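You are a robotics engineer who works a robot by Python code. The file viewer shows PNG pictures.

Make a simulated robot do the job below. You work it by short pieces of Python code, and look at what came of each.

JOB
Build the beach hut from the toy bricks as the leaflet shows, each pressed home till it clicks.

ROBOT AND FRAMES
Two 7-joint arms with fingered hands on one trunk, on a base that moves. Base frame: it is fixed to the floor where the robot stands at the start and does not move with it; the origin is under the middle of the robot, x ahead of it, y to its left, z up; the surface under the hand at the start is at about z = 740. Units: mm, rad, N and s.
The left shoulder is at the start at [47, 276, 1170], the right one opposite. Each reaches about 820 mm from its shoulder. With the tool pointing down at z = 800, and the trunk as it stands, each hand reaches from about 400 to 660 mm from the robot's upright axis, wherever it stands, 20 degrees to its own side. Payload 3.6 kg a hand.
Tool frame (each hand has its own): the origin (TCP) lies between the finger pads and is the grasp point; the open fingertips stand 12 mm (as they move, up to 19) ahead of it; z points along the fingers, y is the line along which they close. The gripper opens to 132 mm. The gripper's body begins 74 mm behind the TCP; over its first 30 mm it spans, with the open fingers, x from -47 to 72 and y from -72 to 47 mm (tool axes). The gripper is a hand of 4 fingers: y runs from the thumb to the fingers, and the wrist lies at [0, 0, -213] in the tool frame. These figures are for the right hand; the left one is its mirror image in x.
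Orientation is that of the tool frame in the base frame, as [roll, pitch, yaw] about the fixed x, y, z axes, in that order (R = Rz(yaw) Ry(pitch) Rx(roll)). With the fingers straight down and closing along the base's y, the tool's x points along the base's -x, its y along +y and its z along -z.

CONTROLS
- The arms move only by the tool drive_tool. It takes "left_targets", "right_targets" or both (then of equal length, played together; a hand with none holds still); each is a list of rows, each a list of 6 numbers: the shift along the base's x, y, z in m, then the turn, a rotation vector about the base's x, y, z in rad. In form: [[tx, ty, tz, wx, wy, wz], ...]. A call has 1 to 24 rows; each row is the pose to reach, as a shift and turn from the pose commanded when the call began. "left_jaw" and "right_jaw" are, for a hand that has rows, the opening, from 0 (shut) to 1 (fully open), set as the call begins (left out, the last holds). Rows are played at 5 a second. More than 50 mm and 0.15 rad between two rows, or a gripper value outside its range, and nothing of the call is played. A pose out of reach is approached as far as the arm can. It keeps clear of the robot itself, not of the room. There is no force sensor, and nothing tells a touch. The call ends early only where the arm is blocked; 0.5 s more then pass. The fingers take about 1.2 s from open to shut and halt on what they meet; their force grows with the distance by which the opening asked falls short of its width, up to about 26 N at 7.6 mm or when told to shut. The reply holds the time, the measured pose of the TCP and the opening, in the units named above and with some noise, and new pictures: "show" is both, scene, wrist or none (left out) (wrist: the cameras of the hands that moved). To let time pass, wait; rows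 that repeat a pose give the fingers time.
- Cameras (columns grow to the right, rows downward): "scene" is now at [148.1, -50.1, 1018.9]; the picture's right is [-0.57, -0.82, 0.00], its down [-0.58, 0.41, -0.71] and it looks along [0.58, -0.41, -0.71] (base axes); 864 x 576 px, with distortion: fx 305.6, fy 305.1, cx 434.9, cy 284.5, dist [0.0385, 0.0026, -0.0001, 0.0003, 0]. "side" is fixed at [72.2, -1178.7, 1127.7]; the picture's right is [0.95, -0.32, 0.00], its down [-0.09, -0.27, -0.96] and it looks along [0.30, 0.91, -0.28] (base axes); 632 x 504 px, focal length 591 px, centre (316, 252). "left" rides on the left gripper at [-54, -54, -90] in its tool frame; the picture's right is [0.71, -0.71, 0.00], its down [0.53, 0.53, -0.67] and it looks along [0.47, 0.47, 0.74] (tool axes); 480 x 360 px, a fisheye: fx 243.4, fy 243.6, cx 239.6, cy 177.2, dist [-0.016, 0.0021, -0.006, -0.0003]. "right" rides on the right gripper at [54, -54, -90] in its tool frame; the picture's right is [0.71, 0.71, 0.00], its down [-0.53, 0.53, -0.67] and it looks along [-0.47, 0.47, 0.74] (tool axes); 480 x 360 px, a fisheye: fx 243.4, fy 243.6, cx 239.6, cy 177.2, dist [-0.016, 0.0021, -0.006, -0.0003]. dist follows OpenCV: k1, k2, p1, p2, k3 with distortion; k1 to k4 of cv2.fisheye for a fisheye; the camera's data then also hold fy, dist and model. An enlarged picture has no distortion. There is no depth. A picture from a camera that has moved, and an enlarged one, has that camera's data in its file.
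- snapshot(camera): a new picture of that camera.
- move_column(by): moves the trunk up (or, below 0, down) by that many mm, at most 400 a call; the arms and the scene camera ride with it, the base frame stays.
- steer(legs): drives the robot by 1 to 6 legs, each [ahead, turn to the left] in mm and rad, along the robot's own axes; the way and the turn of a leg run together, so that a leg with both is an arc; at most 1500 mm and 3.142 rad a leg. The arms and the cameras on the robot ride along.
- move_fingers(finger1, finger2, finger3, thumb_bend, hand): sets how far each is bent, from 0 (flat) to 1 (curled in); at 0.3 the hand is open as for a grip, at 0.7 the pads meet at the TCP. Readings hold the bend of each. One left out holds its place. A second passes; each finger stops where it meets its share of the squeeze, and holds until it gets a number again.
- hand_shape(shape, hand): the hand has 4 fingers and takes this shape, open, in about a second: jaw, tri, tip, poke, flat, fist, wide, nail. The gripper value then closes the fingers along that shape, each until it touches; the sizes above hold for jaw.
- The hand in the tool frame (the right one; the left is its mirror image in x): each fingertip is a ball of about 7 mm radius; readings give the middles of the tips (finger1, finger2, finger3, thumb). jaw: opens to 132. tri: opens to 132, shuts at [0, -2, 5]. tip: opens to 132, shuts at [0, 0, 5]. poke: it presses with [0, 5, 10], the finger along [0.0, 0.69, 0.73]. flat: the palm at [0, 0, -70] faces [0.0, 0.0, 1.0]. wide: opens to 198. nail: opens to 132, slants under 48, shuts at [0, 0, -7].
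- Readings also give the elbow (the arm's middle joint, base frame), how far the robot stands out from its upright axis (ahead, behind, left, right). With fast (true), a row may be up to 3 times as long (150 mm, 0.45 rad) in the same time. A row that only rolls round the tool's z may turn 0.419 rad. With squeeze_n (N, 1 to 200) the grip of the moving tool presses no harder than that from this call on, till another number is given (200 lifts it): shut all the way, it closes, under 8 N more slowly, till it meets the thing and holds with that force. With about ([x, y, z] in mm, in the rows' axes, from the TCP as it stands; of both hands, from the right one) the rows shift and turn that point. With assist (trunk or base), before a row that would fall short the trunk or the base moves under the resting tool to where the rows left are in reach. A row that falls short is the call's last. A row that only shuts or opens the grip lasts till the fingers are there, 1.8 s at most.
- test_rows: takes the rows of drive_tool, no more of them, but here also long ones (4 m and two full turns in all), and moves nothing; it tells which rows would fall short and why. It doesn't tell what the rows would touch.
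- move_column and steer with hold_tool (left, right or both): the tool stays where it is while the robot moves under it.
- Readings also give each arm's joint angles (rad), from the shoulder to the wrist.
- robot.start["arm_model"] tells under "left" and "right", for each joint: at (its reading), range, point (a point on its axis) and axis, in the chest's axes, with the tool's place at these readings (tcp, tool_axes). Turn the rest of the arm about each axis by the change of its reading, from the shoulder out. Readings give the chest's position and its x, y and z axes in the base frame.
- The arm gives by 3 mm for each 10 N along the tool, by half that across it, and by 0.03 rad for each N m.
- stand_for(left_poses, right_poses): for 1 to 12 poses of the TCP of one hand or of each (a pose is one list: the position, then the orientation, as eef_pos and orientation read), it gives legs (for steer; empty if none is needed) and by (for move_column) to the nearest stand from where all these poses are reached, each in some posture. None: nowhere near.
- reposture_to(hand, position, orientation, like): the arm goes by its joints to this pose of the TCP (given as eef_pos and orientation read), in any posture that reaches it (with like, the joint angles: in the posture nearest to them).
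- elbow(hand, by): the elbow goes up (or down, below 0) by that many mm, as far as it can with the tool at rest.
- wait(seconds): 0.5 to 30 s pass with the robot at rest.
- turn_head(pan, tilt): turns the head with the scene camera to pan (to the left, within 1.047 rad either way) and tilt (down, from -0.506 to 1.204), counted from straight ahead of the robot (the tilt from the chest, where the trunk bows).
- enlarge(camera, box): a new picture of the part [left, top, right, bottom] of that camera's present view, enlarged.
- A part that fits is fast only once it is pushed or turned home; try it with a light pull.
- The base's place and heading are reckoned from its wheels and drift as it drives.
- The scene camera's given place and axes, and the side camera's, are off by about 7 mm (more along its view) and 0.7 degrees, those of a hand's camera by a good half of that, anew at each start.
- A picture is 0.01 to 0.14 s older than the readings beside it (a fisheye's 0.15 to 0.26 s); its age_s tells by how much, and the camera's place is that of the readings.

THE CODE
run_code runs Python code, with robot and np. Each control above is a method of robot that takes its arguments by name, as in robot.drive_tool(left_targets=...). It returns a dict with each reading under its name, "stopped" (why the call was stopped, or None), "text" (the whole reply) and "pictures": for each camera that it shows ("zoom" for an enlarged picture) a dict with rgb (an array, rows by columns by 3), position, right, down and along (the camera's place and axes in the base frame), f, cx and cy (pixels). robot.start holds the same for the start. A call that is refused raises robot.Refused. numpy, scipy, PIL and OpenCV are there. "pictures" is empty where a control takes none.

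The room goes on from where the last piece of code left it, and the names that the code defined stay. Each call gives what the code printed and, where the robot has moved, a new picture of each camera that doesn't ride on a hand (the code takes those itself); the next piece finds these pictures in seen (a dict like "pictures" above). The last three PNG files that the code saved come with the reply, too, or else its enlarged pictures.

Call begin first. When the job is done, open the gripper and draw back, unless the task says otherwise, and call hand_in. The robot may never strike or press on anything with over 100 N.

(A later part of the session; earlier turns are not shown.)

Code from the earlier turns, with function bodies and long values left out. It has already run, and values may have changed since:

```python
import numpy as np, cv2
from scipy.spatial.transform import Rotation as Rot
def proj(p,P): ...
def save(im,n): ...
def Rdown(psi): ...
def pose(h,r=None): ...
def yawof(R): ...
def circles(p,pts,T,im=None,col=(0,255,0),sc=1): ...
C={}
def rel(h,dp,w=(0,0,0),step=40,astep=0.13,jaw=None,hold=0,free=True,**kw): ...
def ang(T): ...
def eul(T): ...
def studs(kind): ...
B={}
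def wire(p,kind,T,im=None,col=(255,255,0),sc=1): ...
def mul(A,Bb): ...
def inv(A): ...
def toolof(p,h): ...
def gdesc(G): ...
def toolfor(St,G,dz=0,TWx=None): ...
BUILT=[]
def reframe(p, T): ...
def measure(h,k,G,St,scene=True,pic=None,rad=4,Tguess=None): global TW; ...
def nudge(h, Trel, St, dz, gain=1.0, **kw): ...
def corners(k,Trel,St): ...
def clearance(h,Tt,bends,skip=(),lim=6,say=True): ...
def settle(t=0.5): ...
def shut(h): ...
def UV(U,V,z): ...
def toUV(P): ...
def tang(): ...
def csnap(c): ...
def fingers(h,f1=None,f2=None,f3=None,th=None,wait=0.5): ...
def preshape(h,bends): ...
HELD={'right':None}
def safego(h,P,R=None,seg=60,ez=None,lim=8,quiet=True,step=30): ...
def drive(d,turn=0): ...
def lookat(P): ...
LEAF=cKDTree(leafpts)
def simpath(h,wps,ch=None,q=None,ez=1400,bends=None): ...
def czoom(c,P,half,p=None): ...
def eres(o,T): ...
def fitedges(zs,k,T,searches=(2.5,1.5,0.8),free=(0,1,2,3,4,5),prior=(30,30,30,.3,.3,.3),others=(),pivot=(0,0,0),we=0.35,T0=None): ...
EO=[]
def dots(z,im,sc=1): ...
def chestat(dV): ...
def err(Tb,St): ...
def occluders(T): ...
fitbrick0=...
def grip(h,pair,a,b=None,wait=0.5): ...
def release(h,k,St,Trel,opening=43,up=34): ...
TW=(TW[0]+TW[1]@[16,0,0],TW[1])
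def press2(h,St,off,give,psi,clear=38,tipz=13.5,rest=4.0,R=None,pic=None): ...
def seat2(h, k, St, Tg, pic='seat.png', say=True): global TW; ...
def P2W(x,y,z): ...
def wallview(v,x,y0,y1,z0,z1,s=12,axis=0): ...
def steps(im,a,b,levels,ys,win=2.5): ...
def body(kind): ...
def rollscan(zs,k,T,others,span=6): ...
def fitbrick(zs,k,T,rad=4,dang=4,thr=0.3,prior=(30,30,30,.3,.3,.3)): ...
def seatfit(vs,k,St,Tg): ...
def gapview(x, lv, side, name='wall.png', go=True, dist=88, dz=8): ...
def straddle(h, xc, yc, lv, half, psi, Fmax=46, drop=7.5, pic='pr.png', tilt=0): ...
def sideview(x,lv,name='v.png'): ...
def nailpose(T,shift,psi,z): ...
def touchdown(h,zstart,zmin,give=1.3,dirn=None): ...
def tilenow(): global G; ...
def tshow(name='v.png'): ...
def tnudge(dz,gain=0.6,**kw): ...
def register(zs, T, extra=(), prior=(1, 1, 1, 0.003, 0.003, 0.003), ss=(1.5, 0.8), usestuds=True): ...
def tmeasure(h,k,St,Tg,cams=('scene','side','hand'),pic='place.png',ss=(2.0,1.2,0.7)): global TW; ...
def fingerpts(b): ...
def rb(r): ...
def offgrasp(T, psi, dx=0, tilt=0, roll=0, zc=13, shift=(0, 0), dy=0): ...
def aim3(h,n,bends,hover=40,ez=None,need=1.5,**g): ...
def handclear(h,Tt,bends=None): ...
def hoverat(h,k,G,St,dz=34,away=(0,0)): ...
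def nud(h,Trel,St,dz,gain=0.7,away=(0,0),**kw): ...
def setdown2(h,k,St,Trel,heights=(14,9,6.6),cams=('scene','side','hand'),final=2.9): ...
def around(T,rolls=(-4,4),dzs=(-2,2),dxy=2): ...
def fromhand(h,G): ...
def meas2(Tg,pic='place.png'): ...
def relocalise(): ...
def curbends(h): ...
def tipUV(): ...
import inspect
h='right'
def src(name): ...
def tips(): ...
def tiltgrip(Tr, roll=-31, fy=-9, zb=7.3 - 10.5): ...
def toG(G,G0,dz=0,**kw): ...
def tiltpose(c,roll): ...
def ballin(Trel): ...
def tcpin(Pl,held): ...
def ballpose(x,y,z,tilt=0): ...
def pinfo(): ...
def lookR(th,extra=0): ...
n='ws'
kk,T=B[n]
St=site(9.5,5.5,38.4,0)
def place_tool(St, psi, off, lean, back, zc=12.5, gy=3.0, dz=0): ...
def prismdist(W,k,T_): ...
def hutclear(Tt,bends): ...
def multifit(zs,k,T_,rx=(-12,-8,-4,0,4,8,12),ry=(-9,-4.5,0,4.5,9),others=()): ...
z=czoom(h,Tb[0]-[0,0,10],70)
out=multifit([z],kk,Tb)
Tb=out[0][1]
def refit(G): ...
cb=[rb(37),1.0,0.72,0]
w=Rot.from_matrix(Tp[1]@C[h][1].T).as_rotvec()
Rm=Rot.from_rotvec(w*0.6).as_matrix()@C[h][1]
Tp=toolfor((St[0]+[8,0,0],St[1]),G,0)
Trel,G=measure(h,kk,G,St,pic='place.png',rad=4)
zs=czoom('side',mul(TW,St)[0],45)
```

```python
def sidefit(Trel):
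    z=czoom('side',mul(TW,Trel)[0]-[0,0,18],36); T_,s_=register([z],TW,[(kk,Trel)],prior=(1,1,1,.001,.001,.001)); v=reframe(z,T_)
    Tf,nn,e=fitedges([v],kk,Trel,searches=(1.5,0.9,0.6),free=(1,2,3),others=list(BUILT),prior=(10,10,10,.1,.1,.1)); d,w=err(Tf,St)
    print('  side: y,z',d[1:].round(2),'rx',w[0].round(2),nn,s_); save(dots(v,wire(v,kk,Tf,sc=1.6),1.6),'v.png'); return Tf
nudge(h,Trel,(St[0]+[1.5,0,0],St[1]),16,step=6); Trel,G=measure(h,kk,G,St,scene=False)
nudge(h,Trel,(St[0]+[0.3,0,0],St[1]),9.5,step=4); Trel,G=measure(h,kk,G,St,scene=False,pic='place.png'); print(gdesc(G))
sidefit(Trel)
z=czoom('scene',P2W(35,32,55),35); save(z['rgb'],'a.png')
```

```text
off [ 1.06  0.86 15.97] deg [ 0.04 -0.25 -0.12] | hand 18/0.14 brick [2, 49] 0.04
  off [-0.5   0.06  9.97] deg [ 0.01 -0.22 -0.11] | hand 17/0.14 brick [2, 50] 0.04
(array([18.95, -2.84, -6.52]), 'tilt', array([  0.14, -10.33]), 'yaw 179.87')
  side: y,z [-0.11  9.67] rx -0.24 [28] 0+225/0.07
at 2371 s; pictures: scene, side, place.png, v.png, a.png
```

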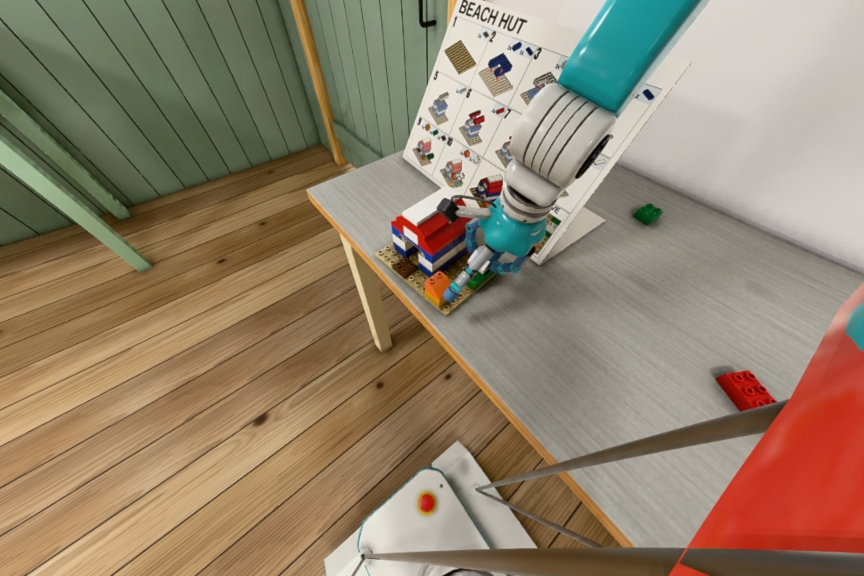

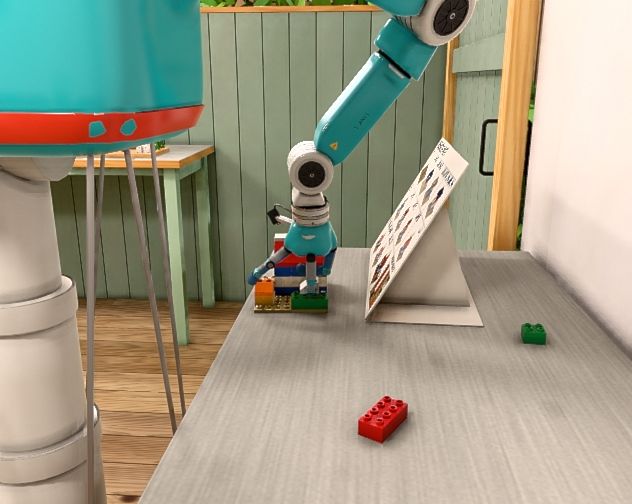

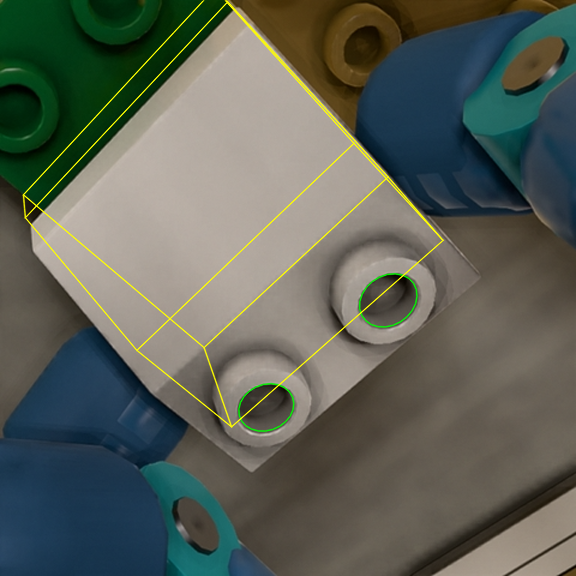

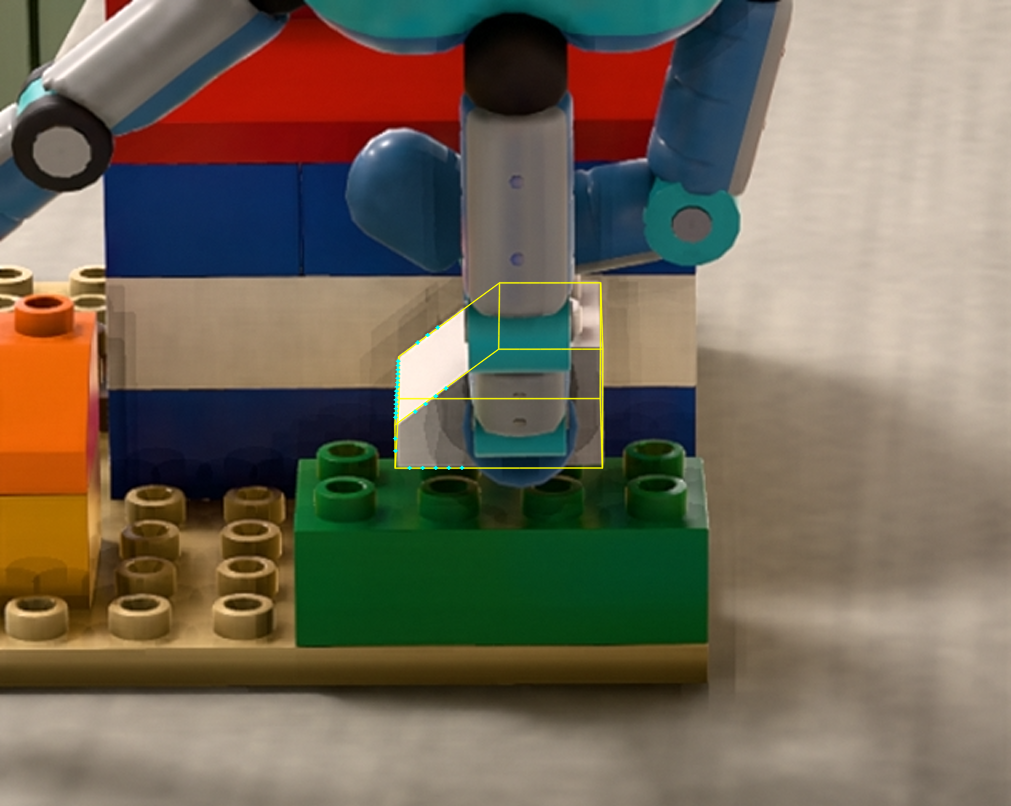

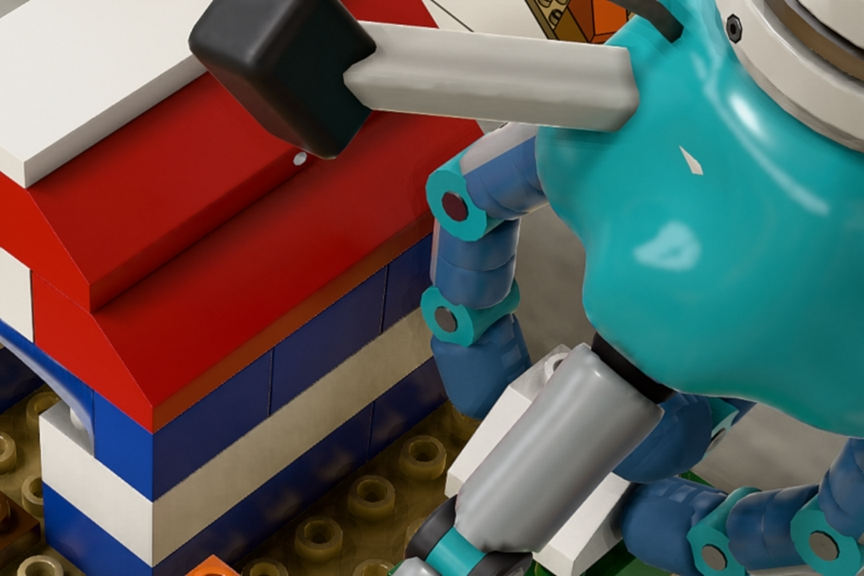

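```python
d,w=err(Trel,St)
nudge(h,(Trel[0]-np.r_[d[:2]*0.25,0],Trel[1]),St,6.3,step=3); Trel,G=measure(h,kk,G,St,scene=False)
d,w=err(Trel,St)
nudge(h,(Trel[0]-np.r_[d[:2]*0.4,0],Trel[1]),St,2.9,step=2,free=False); Trel,G=measure(h,kk,G,St,scene=False,pic='place.png'); print(gdesc(G),tips())
sidefit(Trel);
```

```text
off [-0.41 -0.82  6.96] deg [ 0.1   0.48 -0.14] | hand 19/0.12 brick [2, 51] 0.03
  off [0.03 0.14 3.96] deg [-1.11  0.23  0.29] | hand 16/0.13 brick [2, 51] 0.04
(array([19.01, -2.69, -6.75]), 'tilt', array([  1.02, -10.15]), 'yaw 179.93') [[37.1, 0.5, 5.0], [-3.8, -0.7, 2.5]]
  side: y,z [-0.02  3.55] rx -1.34 [29] 0+228/0.06
at 2373 s; pictures: scene, side, place.png, v.png
```

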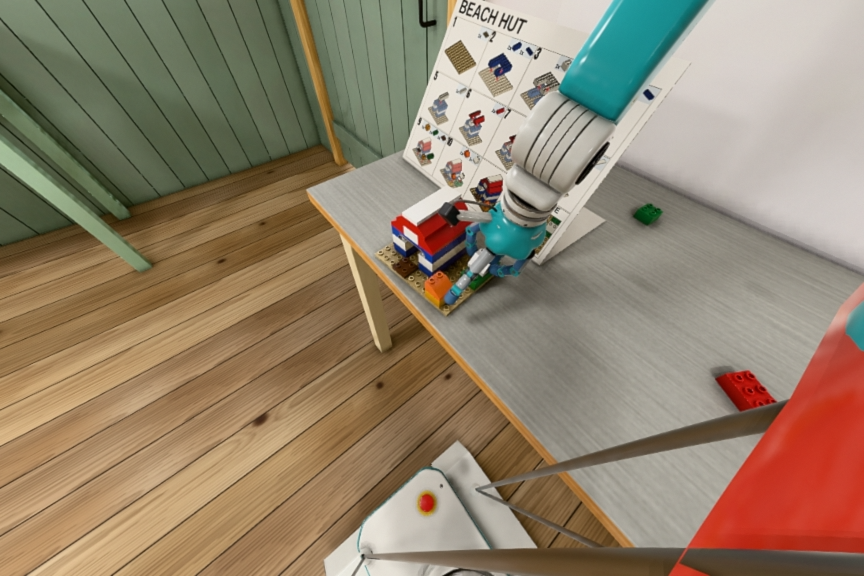

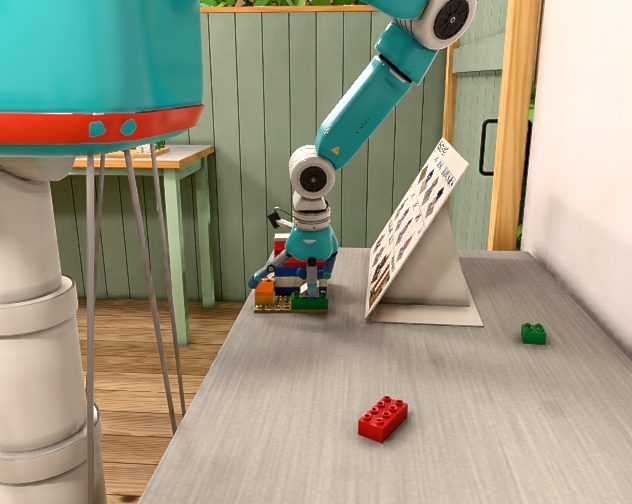

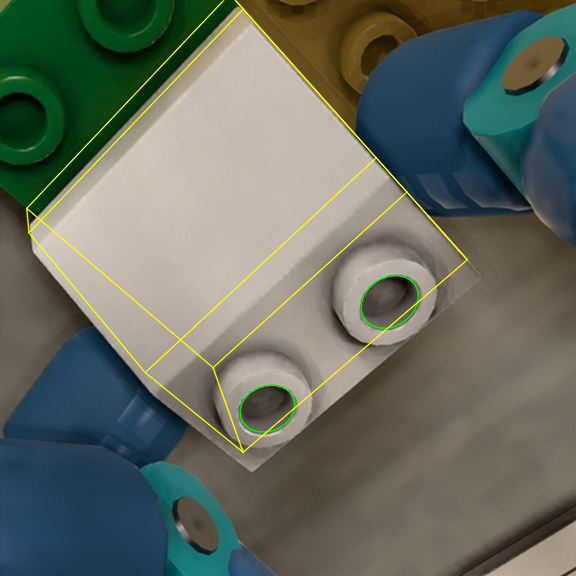

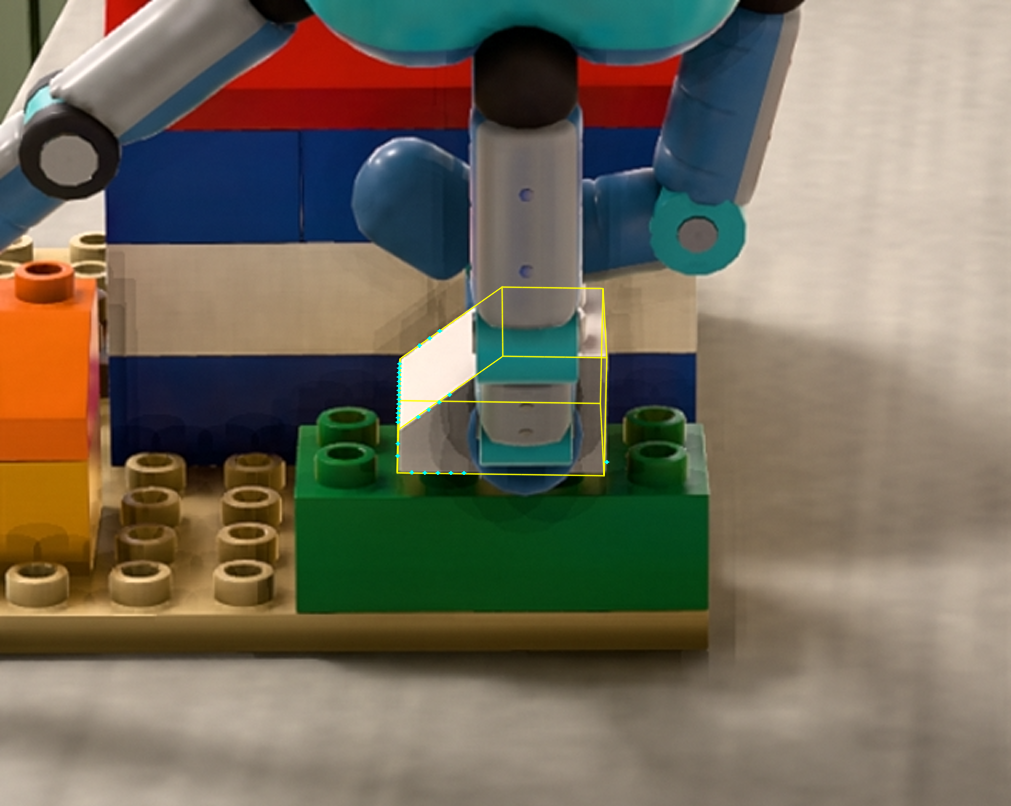

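```python
for i in range(4):
    r=rel(h,[0,0,-2],step=2,free=False,hold=1); settle(); F=(pose(h)[0][2]-C[h][0][2])/0.3
    Trel,G=measure(h,kk,G,St,scene=False,pic='place.png'); d,w=err(Trel,St); print('   F',round(F),tips(),gdesc(G))
    if r['stopped'] or F>22 or np.abs(w[:2]).max()>4.5 or d[2]<0.7: break
sidefit(Trel);
```

```text
off [0.01 0.16 3.36] deg [0.01 0.   0.13] | hand 16/0.14 brick [2, 63] 0.04
   F 12 [[37.1, 0.5, 5.0], [-3.1, 0.2, 1.0]] (array([19.25, -2.66, -7.35]), 'tilt', array([ -0.07, -10.52]), 'yaw -179.94')
  off [-0.08  0.11  3.23] deg [ 0.14 -0.11  0.24] | hand 15/0.13 brick [2, 55] 0.05
   F 12 [[37.1, 0.5, 5.0], [-3.1, 0.2, 1.0]] (array([19.67, -2.54, -8.15]), 'tilt', array([  0.15, -10.46]), 'yaw 179.87')
  off [-0.08  0.11  3.05] deg [-0.41  0.45  0.16] | hand 12/0.13 brick [2, 59] 0.05
   F 0 [[39.5, 0.3, 6.7], [-1.9, 0.1, 3.0]] (array([ 21.26,  -1.89, -11.54]), 'tilt', array([ 0.71, -9.75]), 'yaw 179.94')
  off [-0.03  0.1   2.96] deg [-0.68  0.54  0.06] | hand 14/0.17 brick [2, 53] 0.07
   F 2 [[39.1, -0.4, 6.8], [-1.1, -0.1, 3.3]] (array([ 22.24,  -1.95, -13.55]), 'tilt', array([ 0.93, -9.68]), 'yaw -179.79')
  side: y,z [-0.05  2.67] rx -0.64 [28] 0+186/0.08
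at 2378 s; pictures: scene, side, place.png, v.png
```

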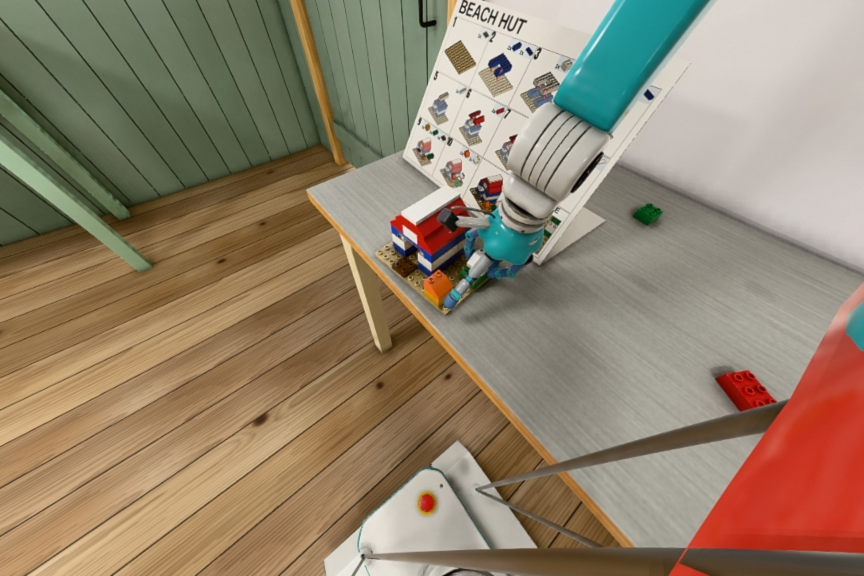

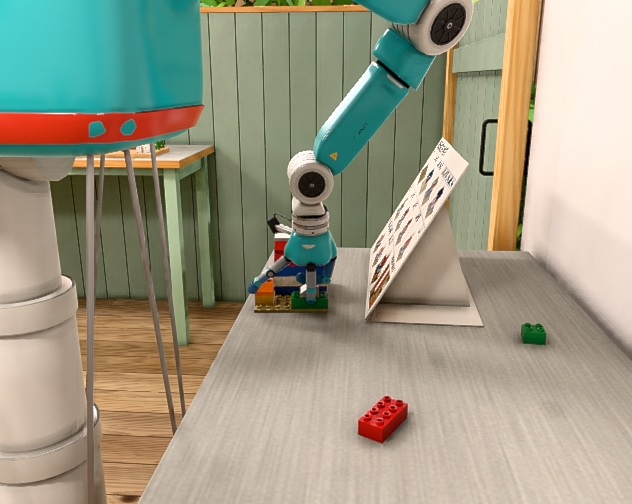

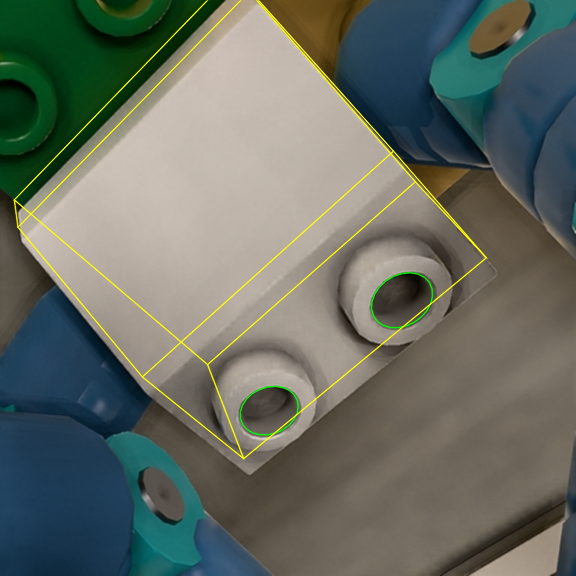

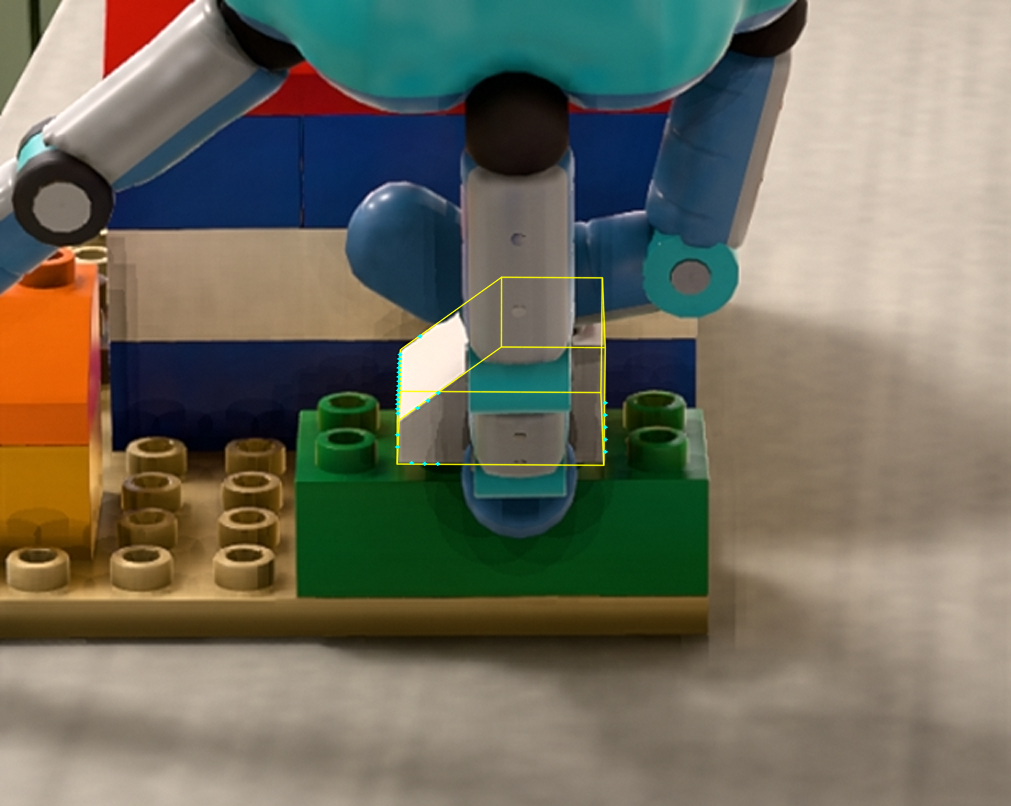

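```python
res=clearance(h,pose(h),[rb(43),1,0.66,0],say=False); print(res)
assert res['f1'][0]>2.5
r=grip(h,'x',rb(42.5),0.665); print(tips()); HELD[h]=None
rel(h,[0,0,30],step=6,free=False); rel(h,TW[1]@[6,0,14],step=7); settle()
Trel,_=measure(h,kk,None,St,scene=False,Tguess=Trel,pic='place.png'); print(corners(kk,Trel,St)); sidefit(Trel)
Pc=mul(TW,St)[0]
for ps in (ang(TW)+405,ang(TW)+315):
    for dz in (17,10): print(round(ps),clearance(h,(Pc+[0,0,dz],Rdown(ps)),[0.7]*4,say=False))
```

```text
{'f1': (6.1, 'built9'), 'f2': (26.1, 'built16'), 'f3': (6.4, 'built16'), 'th': (13.4, 'built19'), 'palm': (56.3, 'built14'), 'cam': (40.5, 'built15')}
[[42.7, 0.8, 6.6], [-13.4, 0.4, 5.2]]
  off [0.02 0.13 2.63] deg [-0.29  0.4  -0.09] | hand 27/0.13 brick [2, 50] 0.02
{'LF': 2.73, 'LB': 2.65, 'RF': 2.62, 'RB': 2.53}
  side: y,z [0.08 2.84] rx 0.06 [66] 0+285/0.06
300 {'f1': (21.9, 'built16'), 'f2': (21.9, 'built16'), 'f3': (21.9, 'built16'), 'th': (21.9, 'built16'), 'palm': (53.4, 'built15'), 'cam': (75.9, 'built14')}
300 {'f1': (14.9, 'built16'), 'f2': (14.9, 'built16'), 'f3': (14.9, 'built16'), 'th': (14.9, 'built16'), 'palm': (48.9, 'built15'), 'cam': (70.2, 'built14')}
210 {'f1': (21.9, 'built16'), 'f2': (21.9, 'built16'), 'f3': (21.9, 'built16'), 'th': (21.9, 'built16'), 'palm': (53.4, 'built15'), 'cam': (34.9, 'built15')}
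210 {'f1': (14.9, 'built16'), 'f2': (14.9, 'built16'), 'f3': (14.9, 'built16'), 'th': (14.9, 'built16'), 'palm': (48.9, 'built15'), 'cam': (27.9, 'built15')}
at 2382 s; pictures: scene, side, place.png, v.png
```

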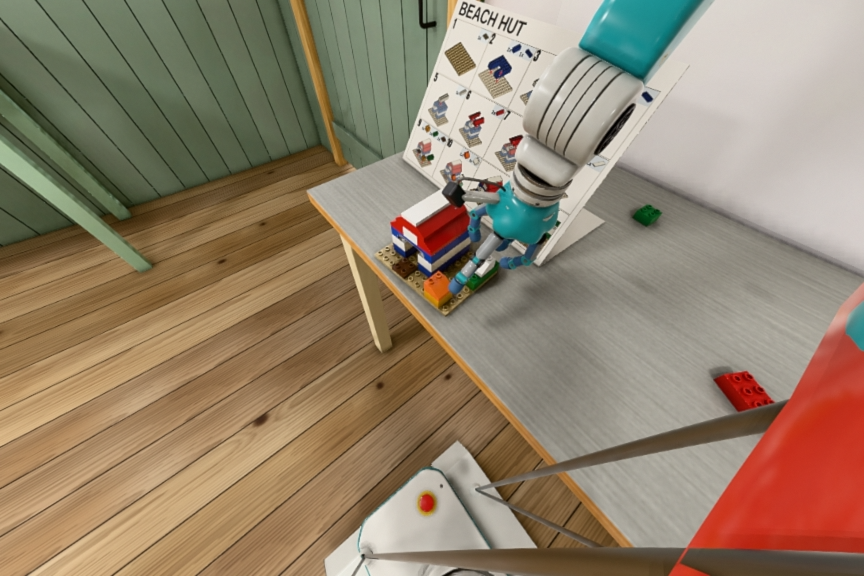

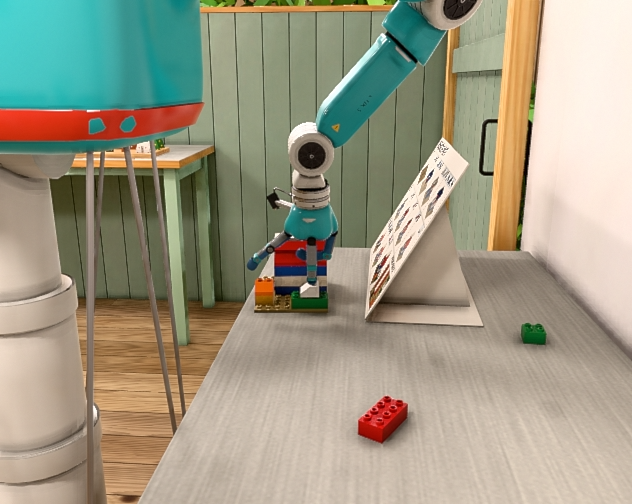

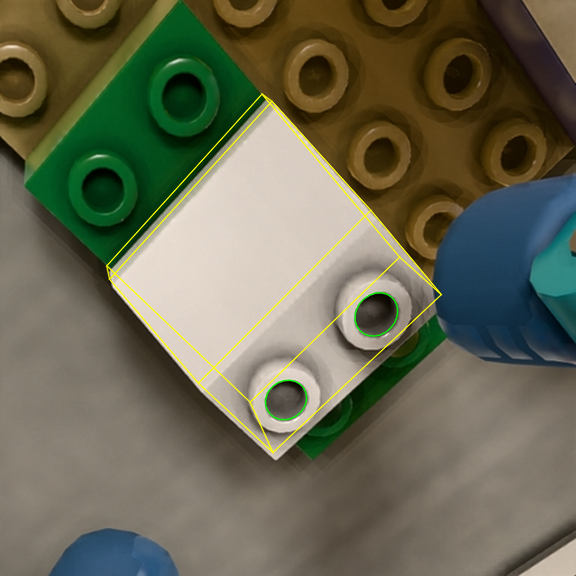

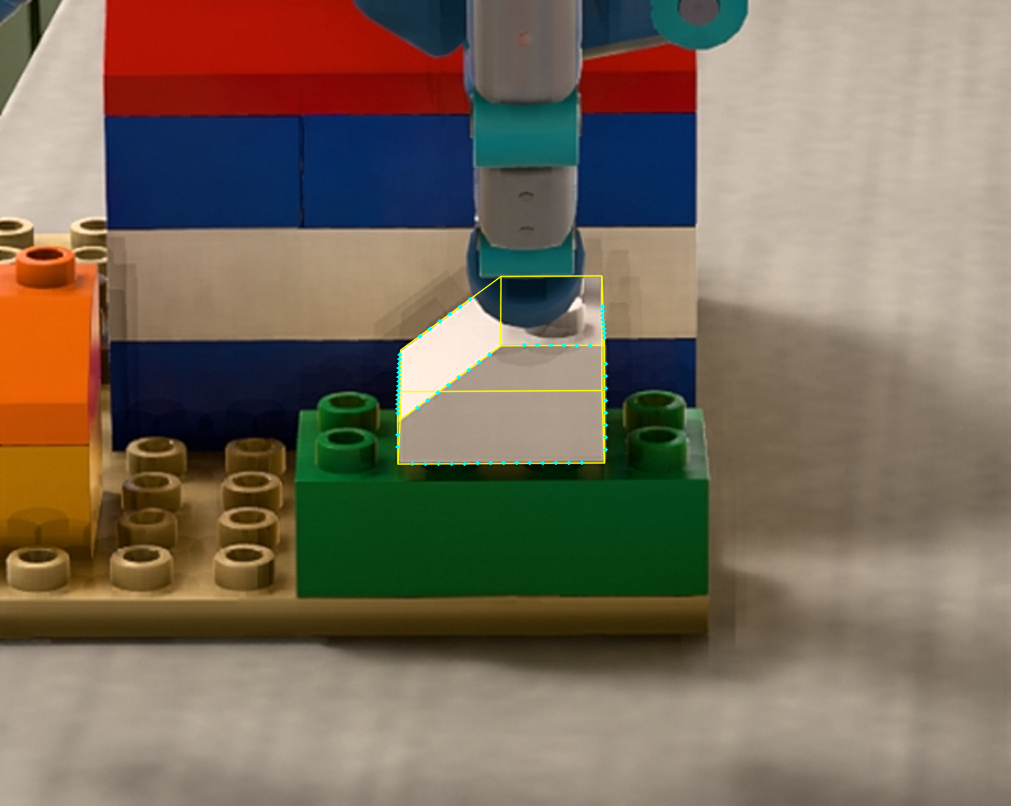

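```python
safego(h,P2W(175,0,90),Rdown(ang(TW)+360),seg=35,step=16)
fingers(h,0.3,None,0.3,0.3); preshape(h,[0.3]*4); shut(h)
ps=ang(TW)+405; safego(h,C[h][0],Rdown(ps),step=20)
safego(h,Pc+[0,0,50],step=15,seg=35); safego(h,Pc+[0,0,24]+TW[1]@[0,-1.3,0],step=8); settle()
b,n2,e2=tcpin(St[0]-[0,0,25],[(kk,Trel)]); cmd=(C[h][0]-TW[0])@TW[1]; print(b.round(2),n2,round(e2,2),'cmd',cmd.round(2))
e_=(b-cmd)[:2]*0.8 if n2>10 and np.abs(b-cmd).max()<2.5 else np.zeros(2)
press2(h,St,(0-e_[0],-1.3-e_[1]),12,ps,clear=30,rest=2.8)
zs=czoom('side',mul(TW,St)[0]-[0,0,18],24); save(zs['rgb'],'v.png')
z=czoom('scene',mul(TW,St)[0]-[0,0,15],26); save(z['rgb'],'a.png')
```

```text
at [ 416. -205.  840.] elbow z 1257.0 arm 125 hand (24, 'f1-hut+4') q [ 1.23  1.01 -2.14  2.23 -2.39  0.88  0.09]
  at [ 416. -205.  840.] elbow z 1260.0 arm 156 hand (122, 'f1-hut+4') q [ 1.25  1.   -2.17  2.22 -2.4   0.85 -0.68]
  at [ 438. -100.  838.] elbow z 1289.7 arm 129 hand (40, 'f2-hut+4') q [ 1.4   0.94 -2.2   1.89 -1.93  0.64 -1.1 ]
  at [ 437. -100.  812.] elbow z 1269.4 arm 118 hand (27, 'f2-hut+4') q [ 1.34  0.89 -2.19  1.82 -1.97  0.62 -1.08]
[74.13 30.33 62.9 ] 35 0.1 cmd [72.01 30.62 62.42]
  press (np.float64(-1.6917290246081622), np.float64(-1.0657446840680365)) tcp over studs by give [(0, 13.3), (4, 13.5), (8, 11.8), (12, 10.4)] side [-0.8 -1.9]
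at 2411 s; pictures: scene, side, v.png, a.png
```

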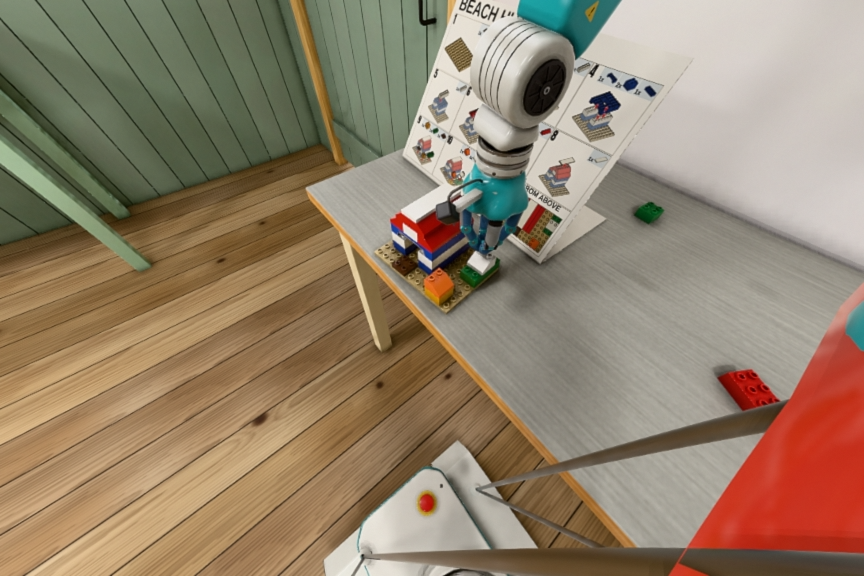

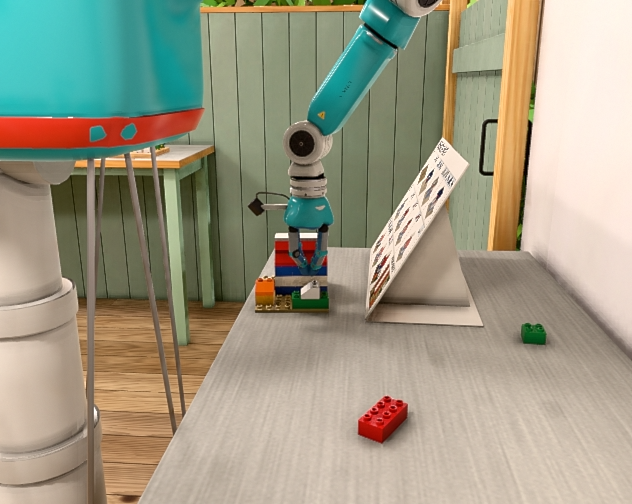

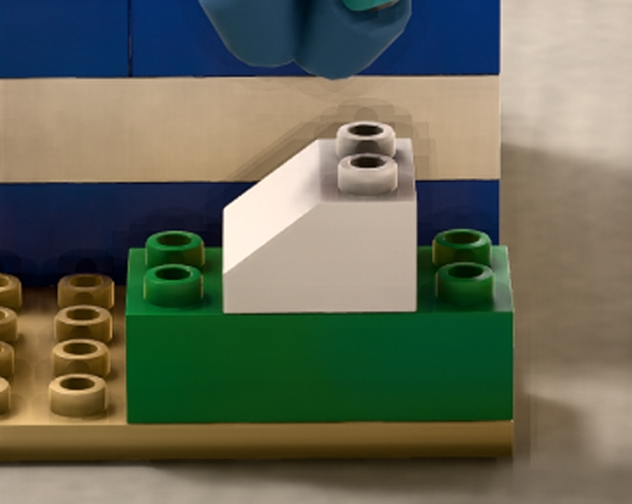

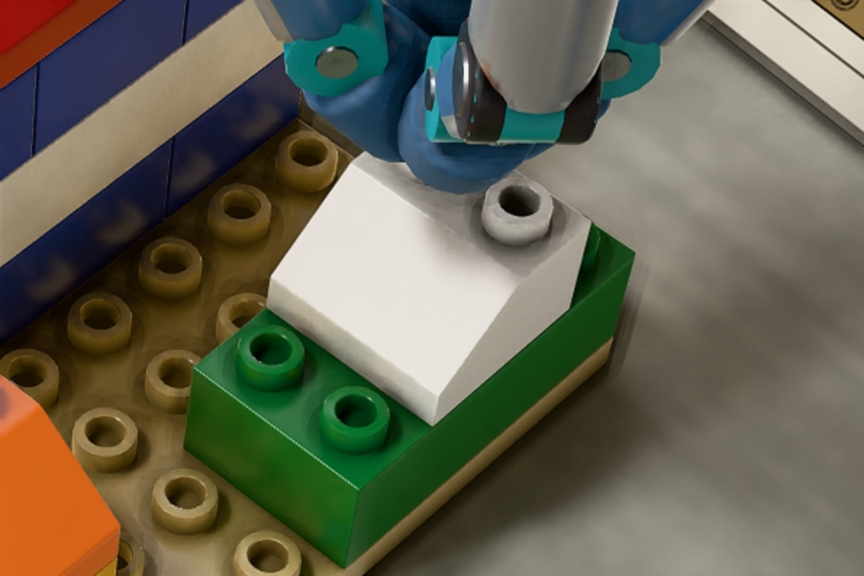

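```python
safego(h,C[h][0]+[0,0,18],step=10); safego(h,P2W(190,0,90),seg=35,step=16); 
relocalise()
Trel=tmeasure(h,kk,St,St,cams=('scene','side'))
BUILT.append((kk,St)); print(len(BUILT), toUV(TW[0]), ang(TW)-tang())
# camera on the right, looking left, nearly level
Rr=Rot.from_rotvec(np.radians(25)*TW[1][:,1]).as_matrix()@Rdown(ang(TW)+495)
for P_ in (P2W(150,28,62),P2W(160,20,70)):
    print(clearance(h,(P_,Rr),[0.3]*4,say=False), ((P_+Rr@[54,-54,-90]-TW[0])@TW[1]).round(0))
simpath(h,[(P2W(190,0,90),Rdown(ang(TW)+450)),(P2W(170,15,90),Rr),(P2W(150,28,62),Rr)],ez=1230,bends=[0.3]*4)
```

```text
at [437. -98. 836.] elbow z 1287.2 arm 130 hand (29, 'f1-hut+4') q [ 1.41  0.93 -2.21  1.89 -1.94  0.65 -1.08]
  at [ 418. -220.  840.] elbow z 1253.8 arm 134 hand (40, 'f1-hut+4') q [ 1.22  1.01 -2.16  2.26 -2.45  0.89 -0.64]
  drift at plate [1.6 2.  0. ] 0.36 23 0.07 z 750.0
base UV [ 126. -442.] heading 87.7
  off [ 0.14 -0.03 -0.08] deg [-0.22  0.01  0.32] |  scene 27+765/0.14 side 0+211/0.08 score 125 part [2, 70, 72] 0.06
21 [398.97124189 -31.09991505 749.47625493] -84.35946335508542
{'f1': (39.0, 'table'), 'f2': (55.4, 'built19'), 'f3': (49.2, 'built20'), 'th': (39.0, 'table'), 'palm': (124.1, 'leaflet'), 'cam': (103.6, 'table')} [257.  28. 111.]
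{'f1': (47.0, 'table'), 'f2': (67.8, 'built19'), 'f3': (55.1, 'built20'), 'th': (47.0, 'table'), 'palm': (134.1, 'table'), 'cam': (111.6, 'table')} [267.  20. 119.]
   [ 418. -220.  839.] miss 0.0 elbow [ 646. -226. 1230.] [ 1.04  1.09 -1.95  2.25 -2.4   0.98 -1.61] arm 156 hand (88, 'f2-hut+4')
   [ 431. -199.  839.] miss 50.9 elbow [ 699. -423. 1167.] [ 0.04  1.26 -0.98  2.32 -2.83  1.04 -2.75] arm 121 hand (98, 'f3-leaflet')
   [ 442. -178.  811.] miss 13.4 elbow [ 666. -435. 1107.] [-0.03  1.03 -0.83  2.17 -2.83  1.03 -2.97] arm 112 hand (73, 'f2-hut+4')
at 2415 s; pictures: scene, side, place.png
```

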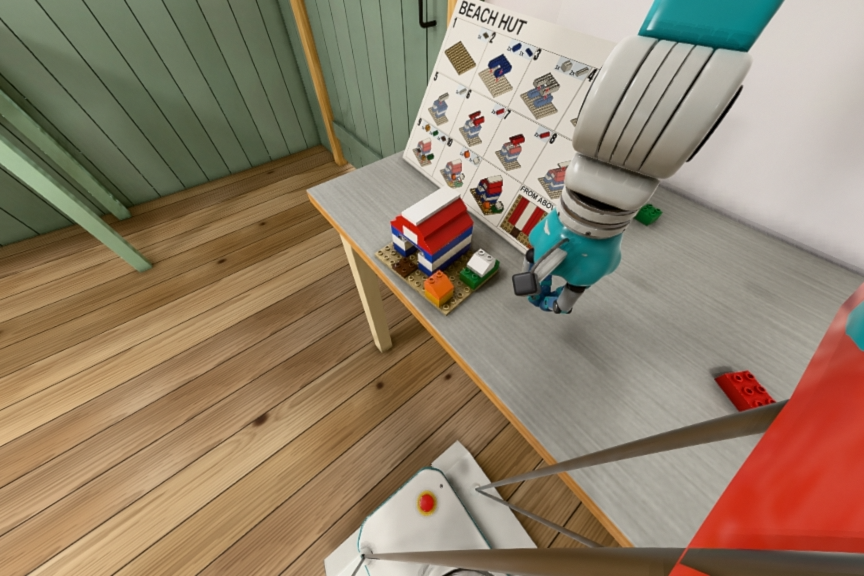

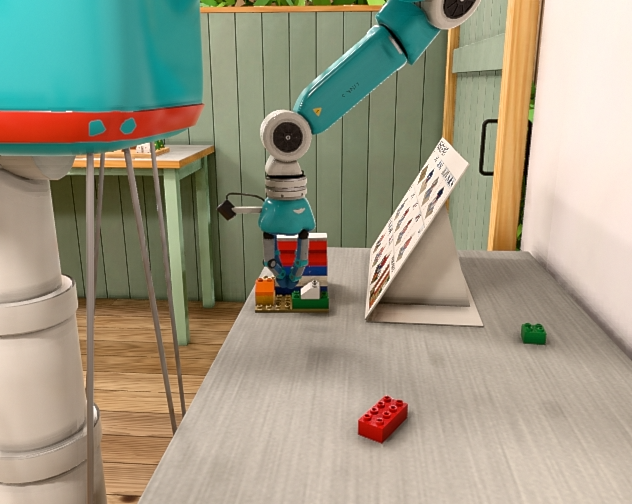

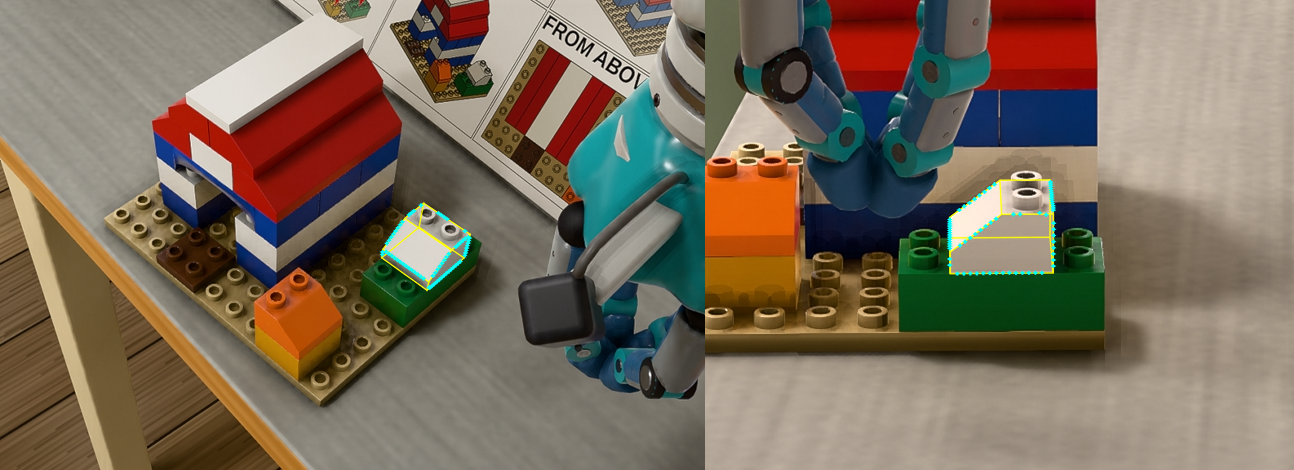

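```python
safego(h,UV(440,-300,830),Rdown(ang(TW)+360),seg=35,step=18); rel(h,[0,0,0],jaw=1.0)
lookat(UV(600,50,860))
p=csnap('scene'); save(p['rgb'],'a.png')
L=toUV(LEAF.data); print(len(L)); 
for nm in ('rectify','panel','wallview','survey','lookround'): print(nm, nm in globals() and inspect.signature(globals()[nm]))
print(src('wallview')); print(src('survey')); print(src('lookround'))
```

```text
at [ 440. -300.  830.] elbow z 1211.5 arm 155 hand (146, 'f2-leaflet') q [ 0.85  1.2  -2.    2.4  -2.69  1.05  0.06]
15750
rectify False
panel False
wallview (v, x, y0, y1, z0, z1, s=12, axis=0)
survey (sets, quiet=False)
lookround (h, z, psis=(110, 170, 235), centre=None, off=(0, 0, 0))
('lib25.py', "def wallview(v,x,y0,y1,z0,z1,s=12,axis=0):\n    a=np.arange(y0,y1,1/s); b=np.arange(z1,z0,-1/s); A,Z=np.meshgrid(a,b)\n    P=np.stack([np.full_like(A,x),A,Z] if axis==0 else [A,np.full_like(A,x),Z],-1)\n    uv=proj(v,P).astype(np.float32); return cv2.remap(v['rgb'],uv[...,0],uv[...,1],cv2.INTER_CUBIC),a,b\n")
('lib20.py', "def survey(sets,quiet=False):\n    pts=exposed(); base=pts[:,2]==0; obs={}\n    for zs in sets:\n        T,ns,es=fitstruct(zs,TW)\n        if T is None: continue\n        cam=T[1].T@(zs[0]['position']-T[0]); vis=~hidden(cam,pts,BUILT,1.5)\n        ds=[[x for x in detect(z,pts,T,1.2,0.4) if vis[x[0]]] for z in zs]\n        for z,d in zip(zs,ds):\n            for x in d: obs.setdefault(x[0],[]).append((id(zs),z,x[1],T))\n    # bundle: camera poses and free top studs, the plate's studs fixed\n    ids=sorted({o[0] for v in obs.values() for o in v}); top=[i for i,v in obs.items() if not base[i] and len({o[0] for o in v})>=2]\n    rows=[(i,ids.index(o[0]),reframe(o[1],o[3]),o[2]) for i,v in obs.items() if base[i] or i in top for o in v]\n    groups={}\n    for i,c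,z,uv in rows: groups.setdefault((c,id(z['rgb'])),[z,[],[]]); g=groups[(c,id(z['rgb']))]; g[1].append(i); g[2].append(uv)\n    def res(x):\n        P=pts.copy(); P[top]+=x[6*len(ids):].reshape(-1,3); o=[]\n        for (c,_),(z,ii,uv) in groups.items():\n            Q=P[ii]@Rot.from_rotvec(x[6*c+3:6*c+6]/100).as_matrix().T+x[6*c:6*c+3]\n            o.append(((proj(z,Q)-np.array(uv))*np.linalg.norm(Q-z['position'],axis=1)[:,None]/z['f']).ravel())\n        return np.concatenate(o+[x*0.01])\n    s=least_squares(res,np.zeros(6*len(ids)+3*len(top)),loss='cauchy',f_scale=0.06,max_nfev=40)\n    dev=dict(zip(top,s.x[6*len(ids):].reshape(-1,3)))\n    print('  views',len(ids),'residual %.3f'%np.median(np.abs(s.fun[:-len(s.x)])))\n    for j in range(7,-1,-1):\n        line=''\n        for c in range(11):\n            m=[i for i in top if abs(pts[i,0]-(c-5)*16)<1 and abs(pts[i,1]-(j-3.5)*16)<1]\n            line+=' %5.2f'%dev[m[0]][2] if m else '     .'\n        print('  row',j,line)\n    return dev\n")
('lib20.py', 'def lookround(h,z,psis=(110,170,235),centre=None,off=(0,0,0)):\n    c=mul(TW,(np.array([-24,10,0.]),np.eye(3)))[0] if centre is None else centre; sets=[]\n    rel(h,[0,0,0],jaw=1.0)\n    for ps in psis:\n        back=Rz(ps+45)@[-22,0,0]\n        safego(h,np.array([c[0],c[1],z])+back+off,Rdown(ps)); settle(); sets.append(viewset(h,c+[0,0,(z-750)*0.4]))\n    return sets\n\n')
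at 2420 s; pictures: scene, side, a.png
```

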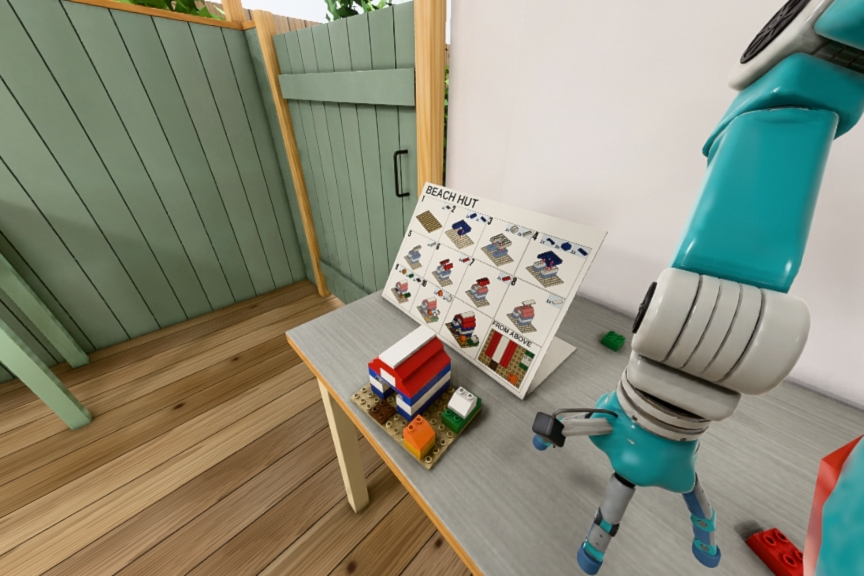

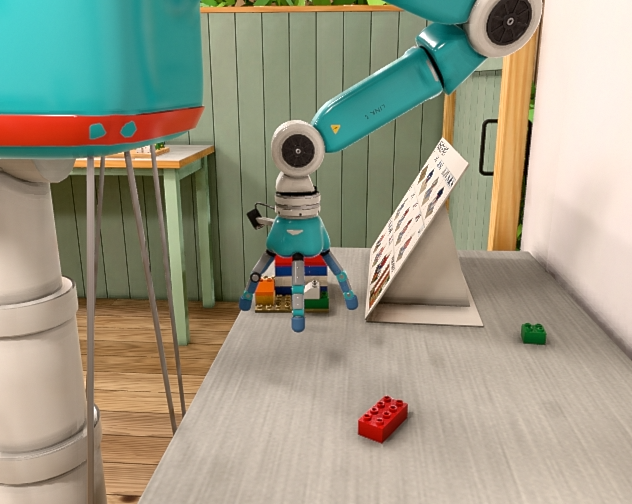

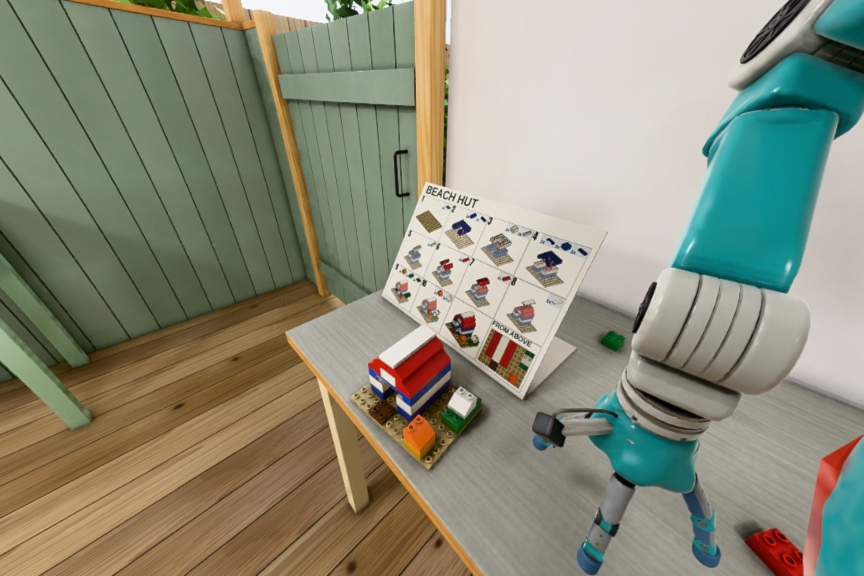

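```python
def boardpt(V,s): return np.stack([np.array(UV(532+158*s_,v_,740+264*s_)) for v_,s_ in zip(np.ravel(V),np.ravel(s))]).reshape(*np.shape(V),3)
o=boardpt(np.array([0.]),np.array([0.]))[0]; ev=boardpt(np.array([1.]),np.array([0.]))[0]-o; es_=boardpt(np.array([0.]),np.array([1.]))[0]-o
def panel(c,r_,sc=5.0):
    V0=268-c*105; s1=0.905-r_*0.295; Vs=np.linspace(V0+4,V0-109,int(113*sc)); ss=np.linspace(s1+0.015,s1-0.31,int(100*sc))
    Vg,sg=np.meshgrid(Vs,ss); P=o+Vg[...,None]*ev+sg[...,None]*es_
    z=czoom('scene',P[P.shape[0]//2,P.shape[1]//2],62); uv=proj(z,P).astype(np.float32)
    return cv2.remap(z['rgb'],uv[...,0],uv[...,1],cv2.INTER_CUBIC)
save(np.vstack([np.hstack([panel(c,r_) for c,r_ in row]) for row in ([(1,0),(2,0),(3,0)],[(0,1),(1,1),(2,1)])]),'a.png')
save(np.vstack([np.hstack([panel(c,r_,6.5) for c,r_ in row]) for row in ([(0,2),(1,2)],[(2,2),(3,2)])]),'b.png')
z=czoom('scene',P2W(0,0,35),80); save(cv2.resize(z['rgb'],None,fx=1.6,fy=1.6,interpolation=cv2.INTER_CUBIC),'c.png')
```

```text
at 2420 s; pictures: a.png, b.png, c.png
```

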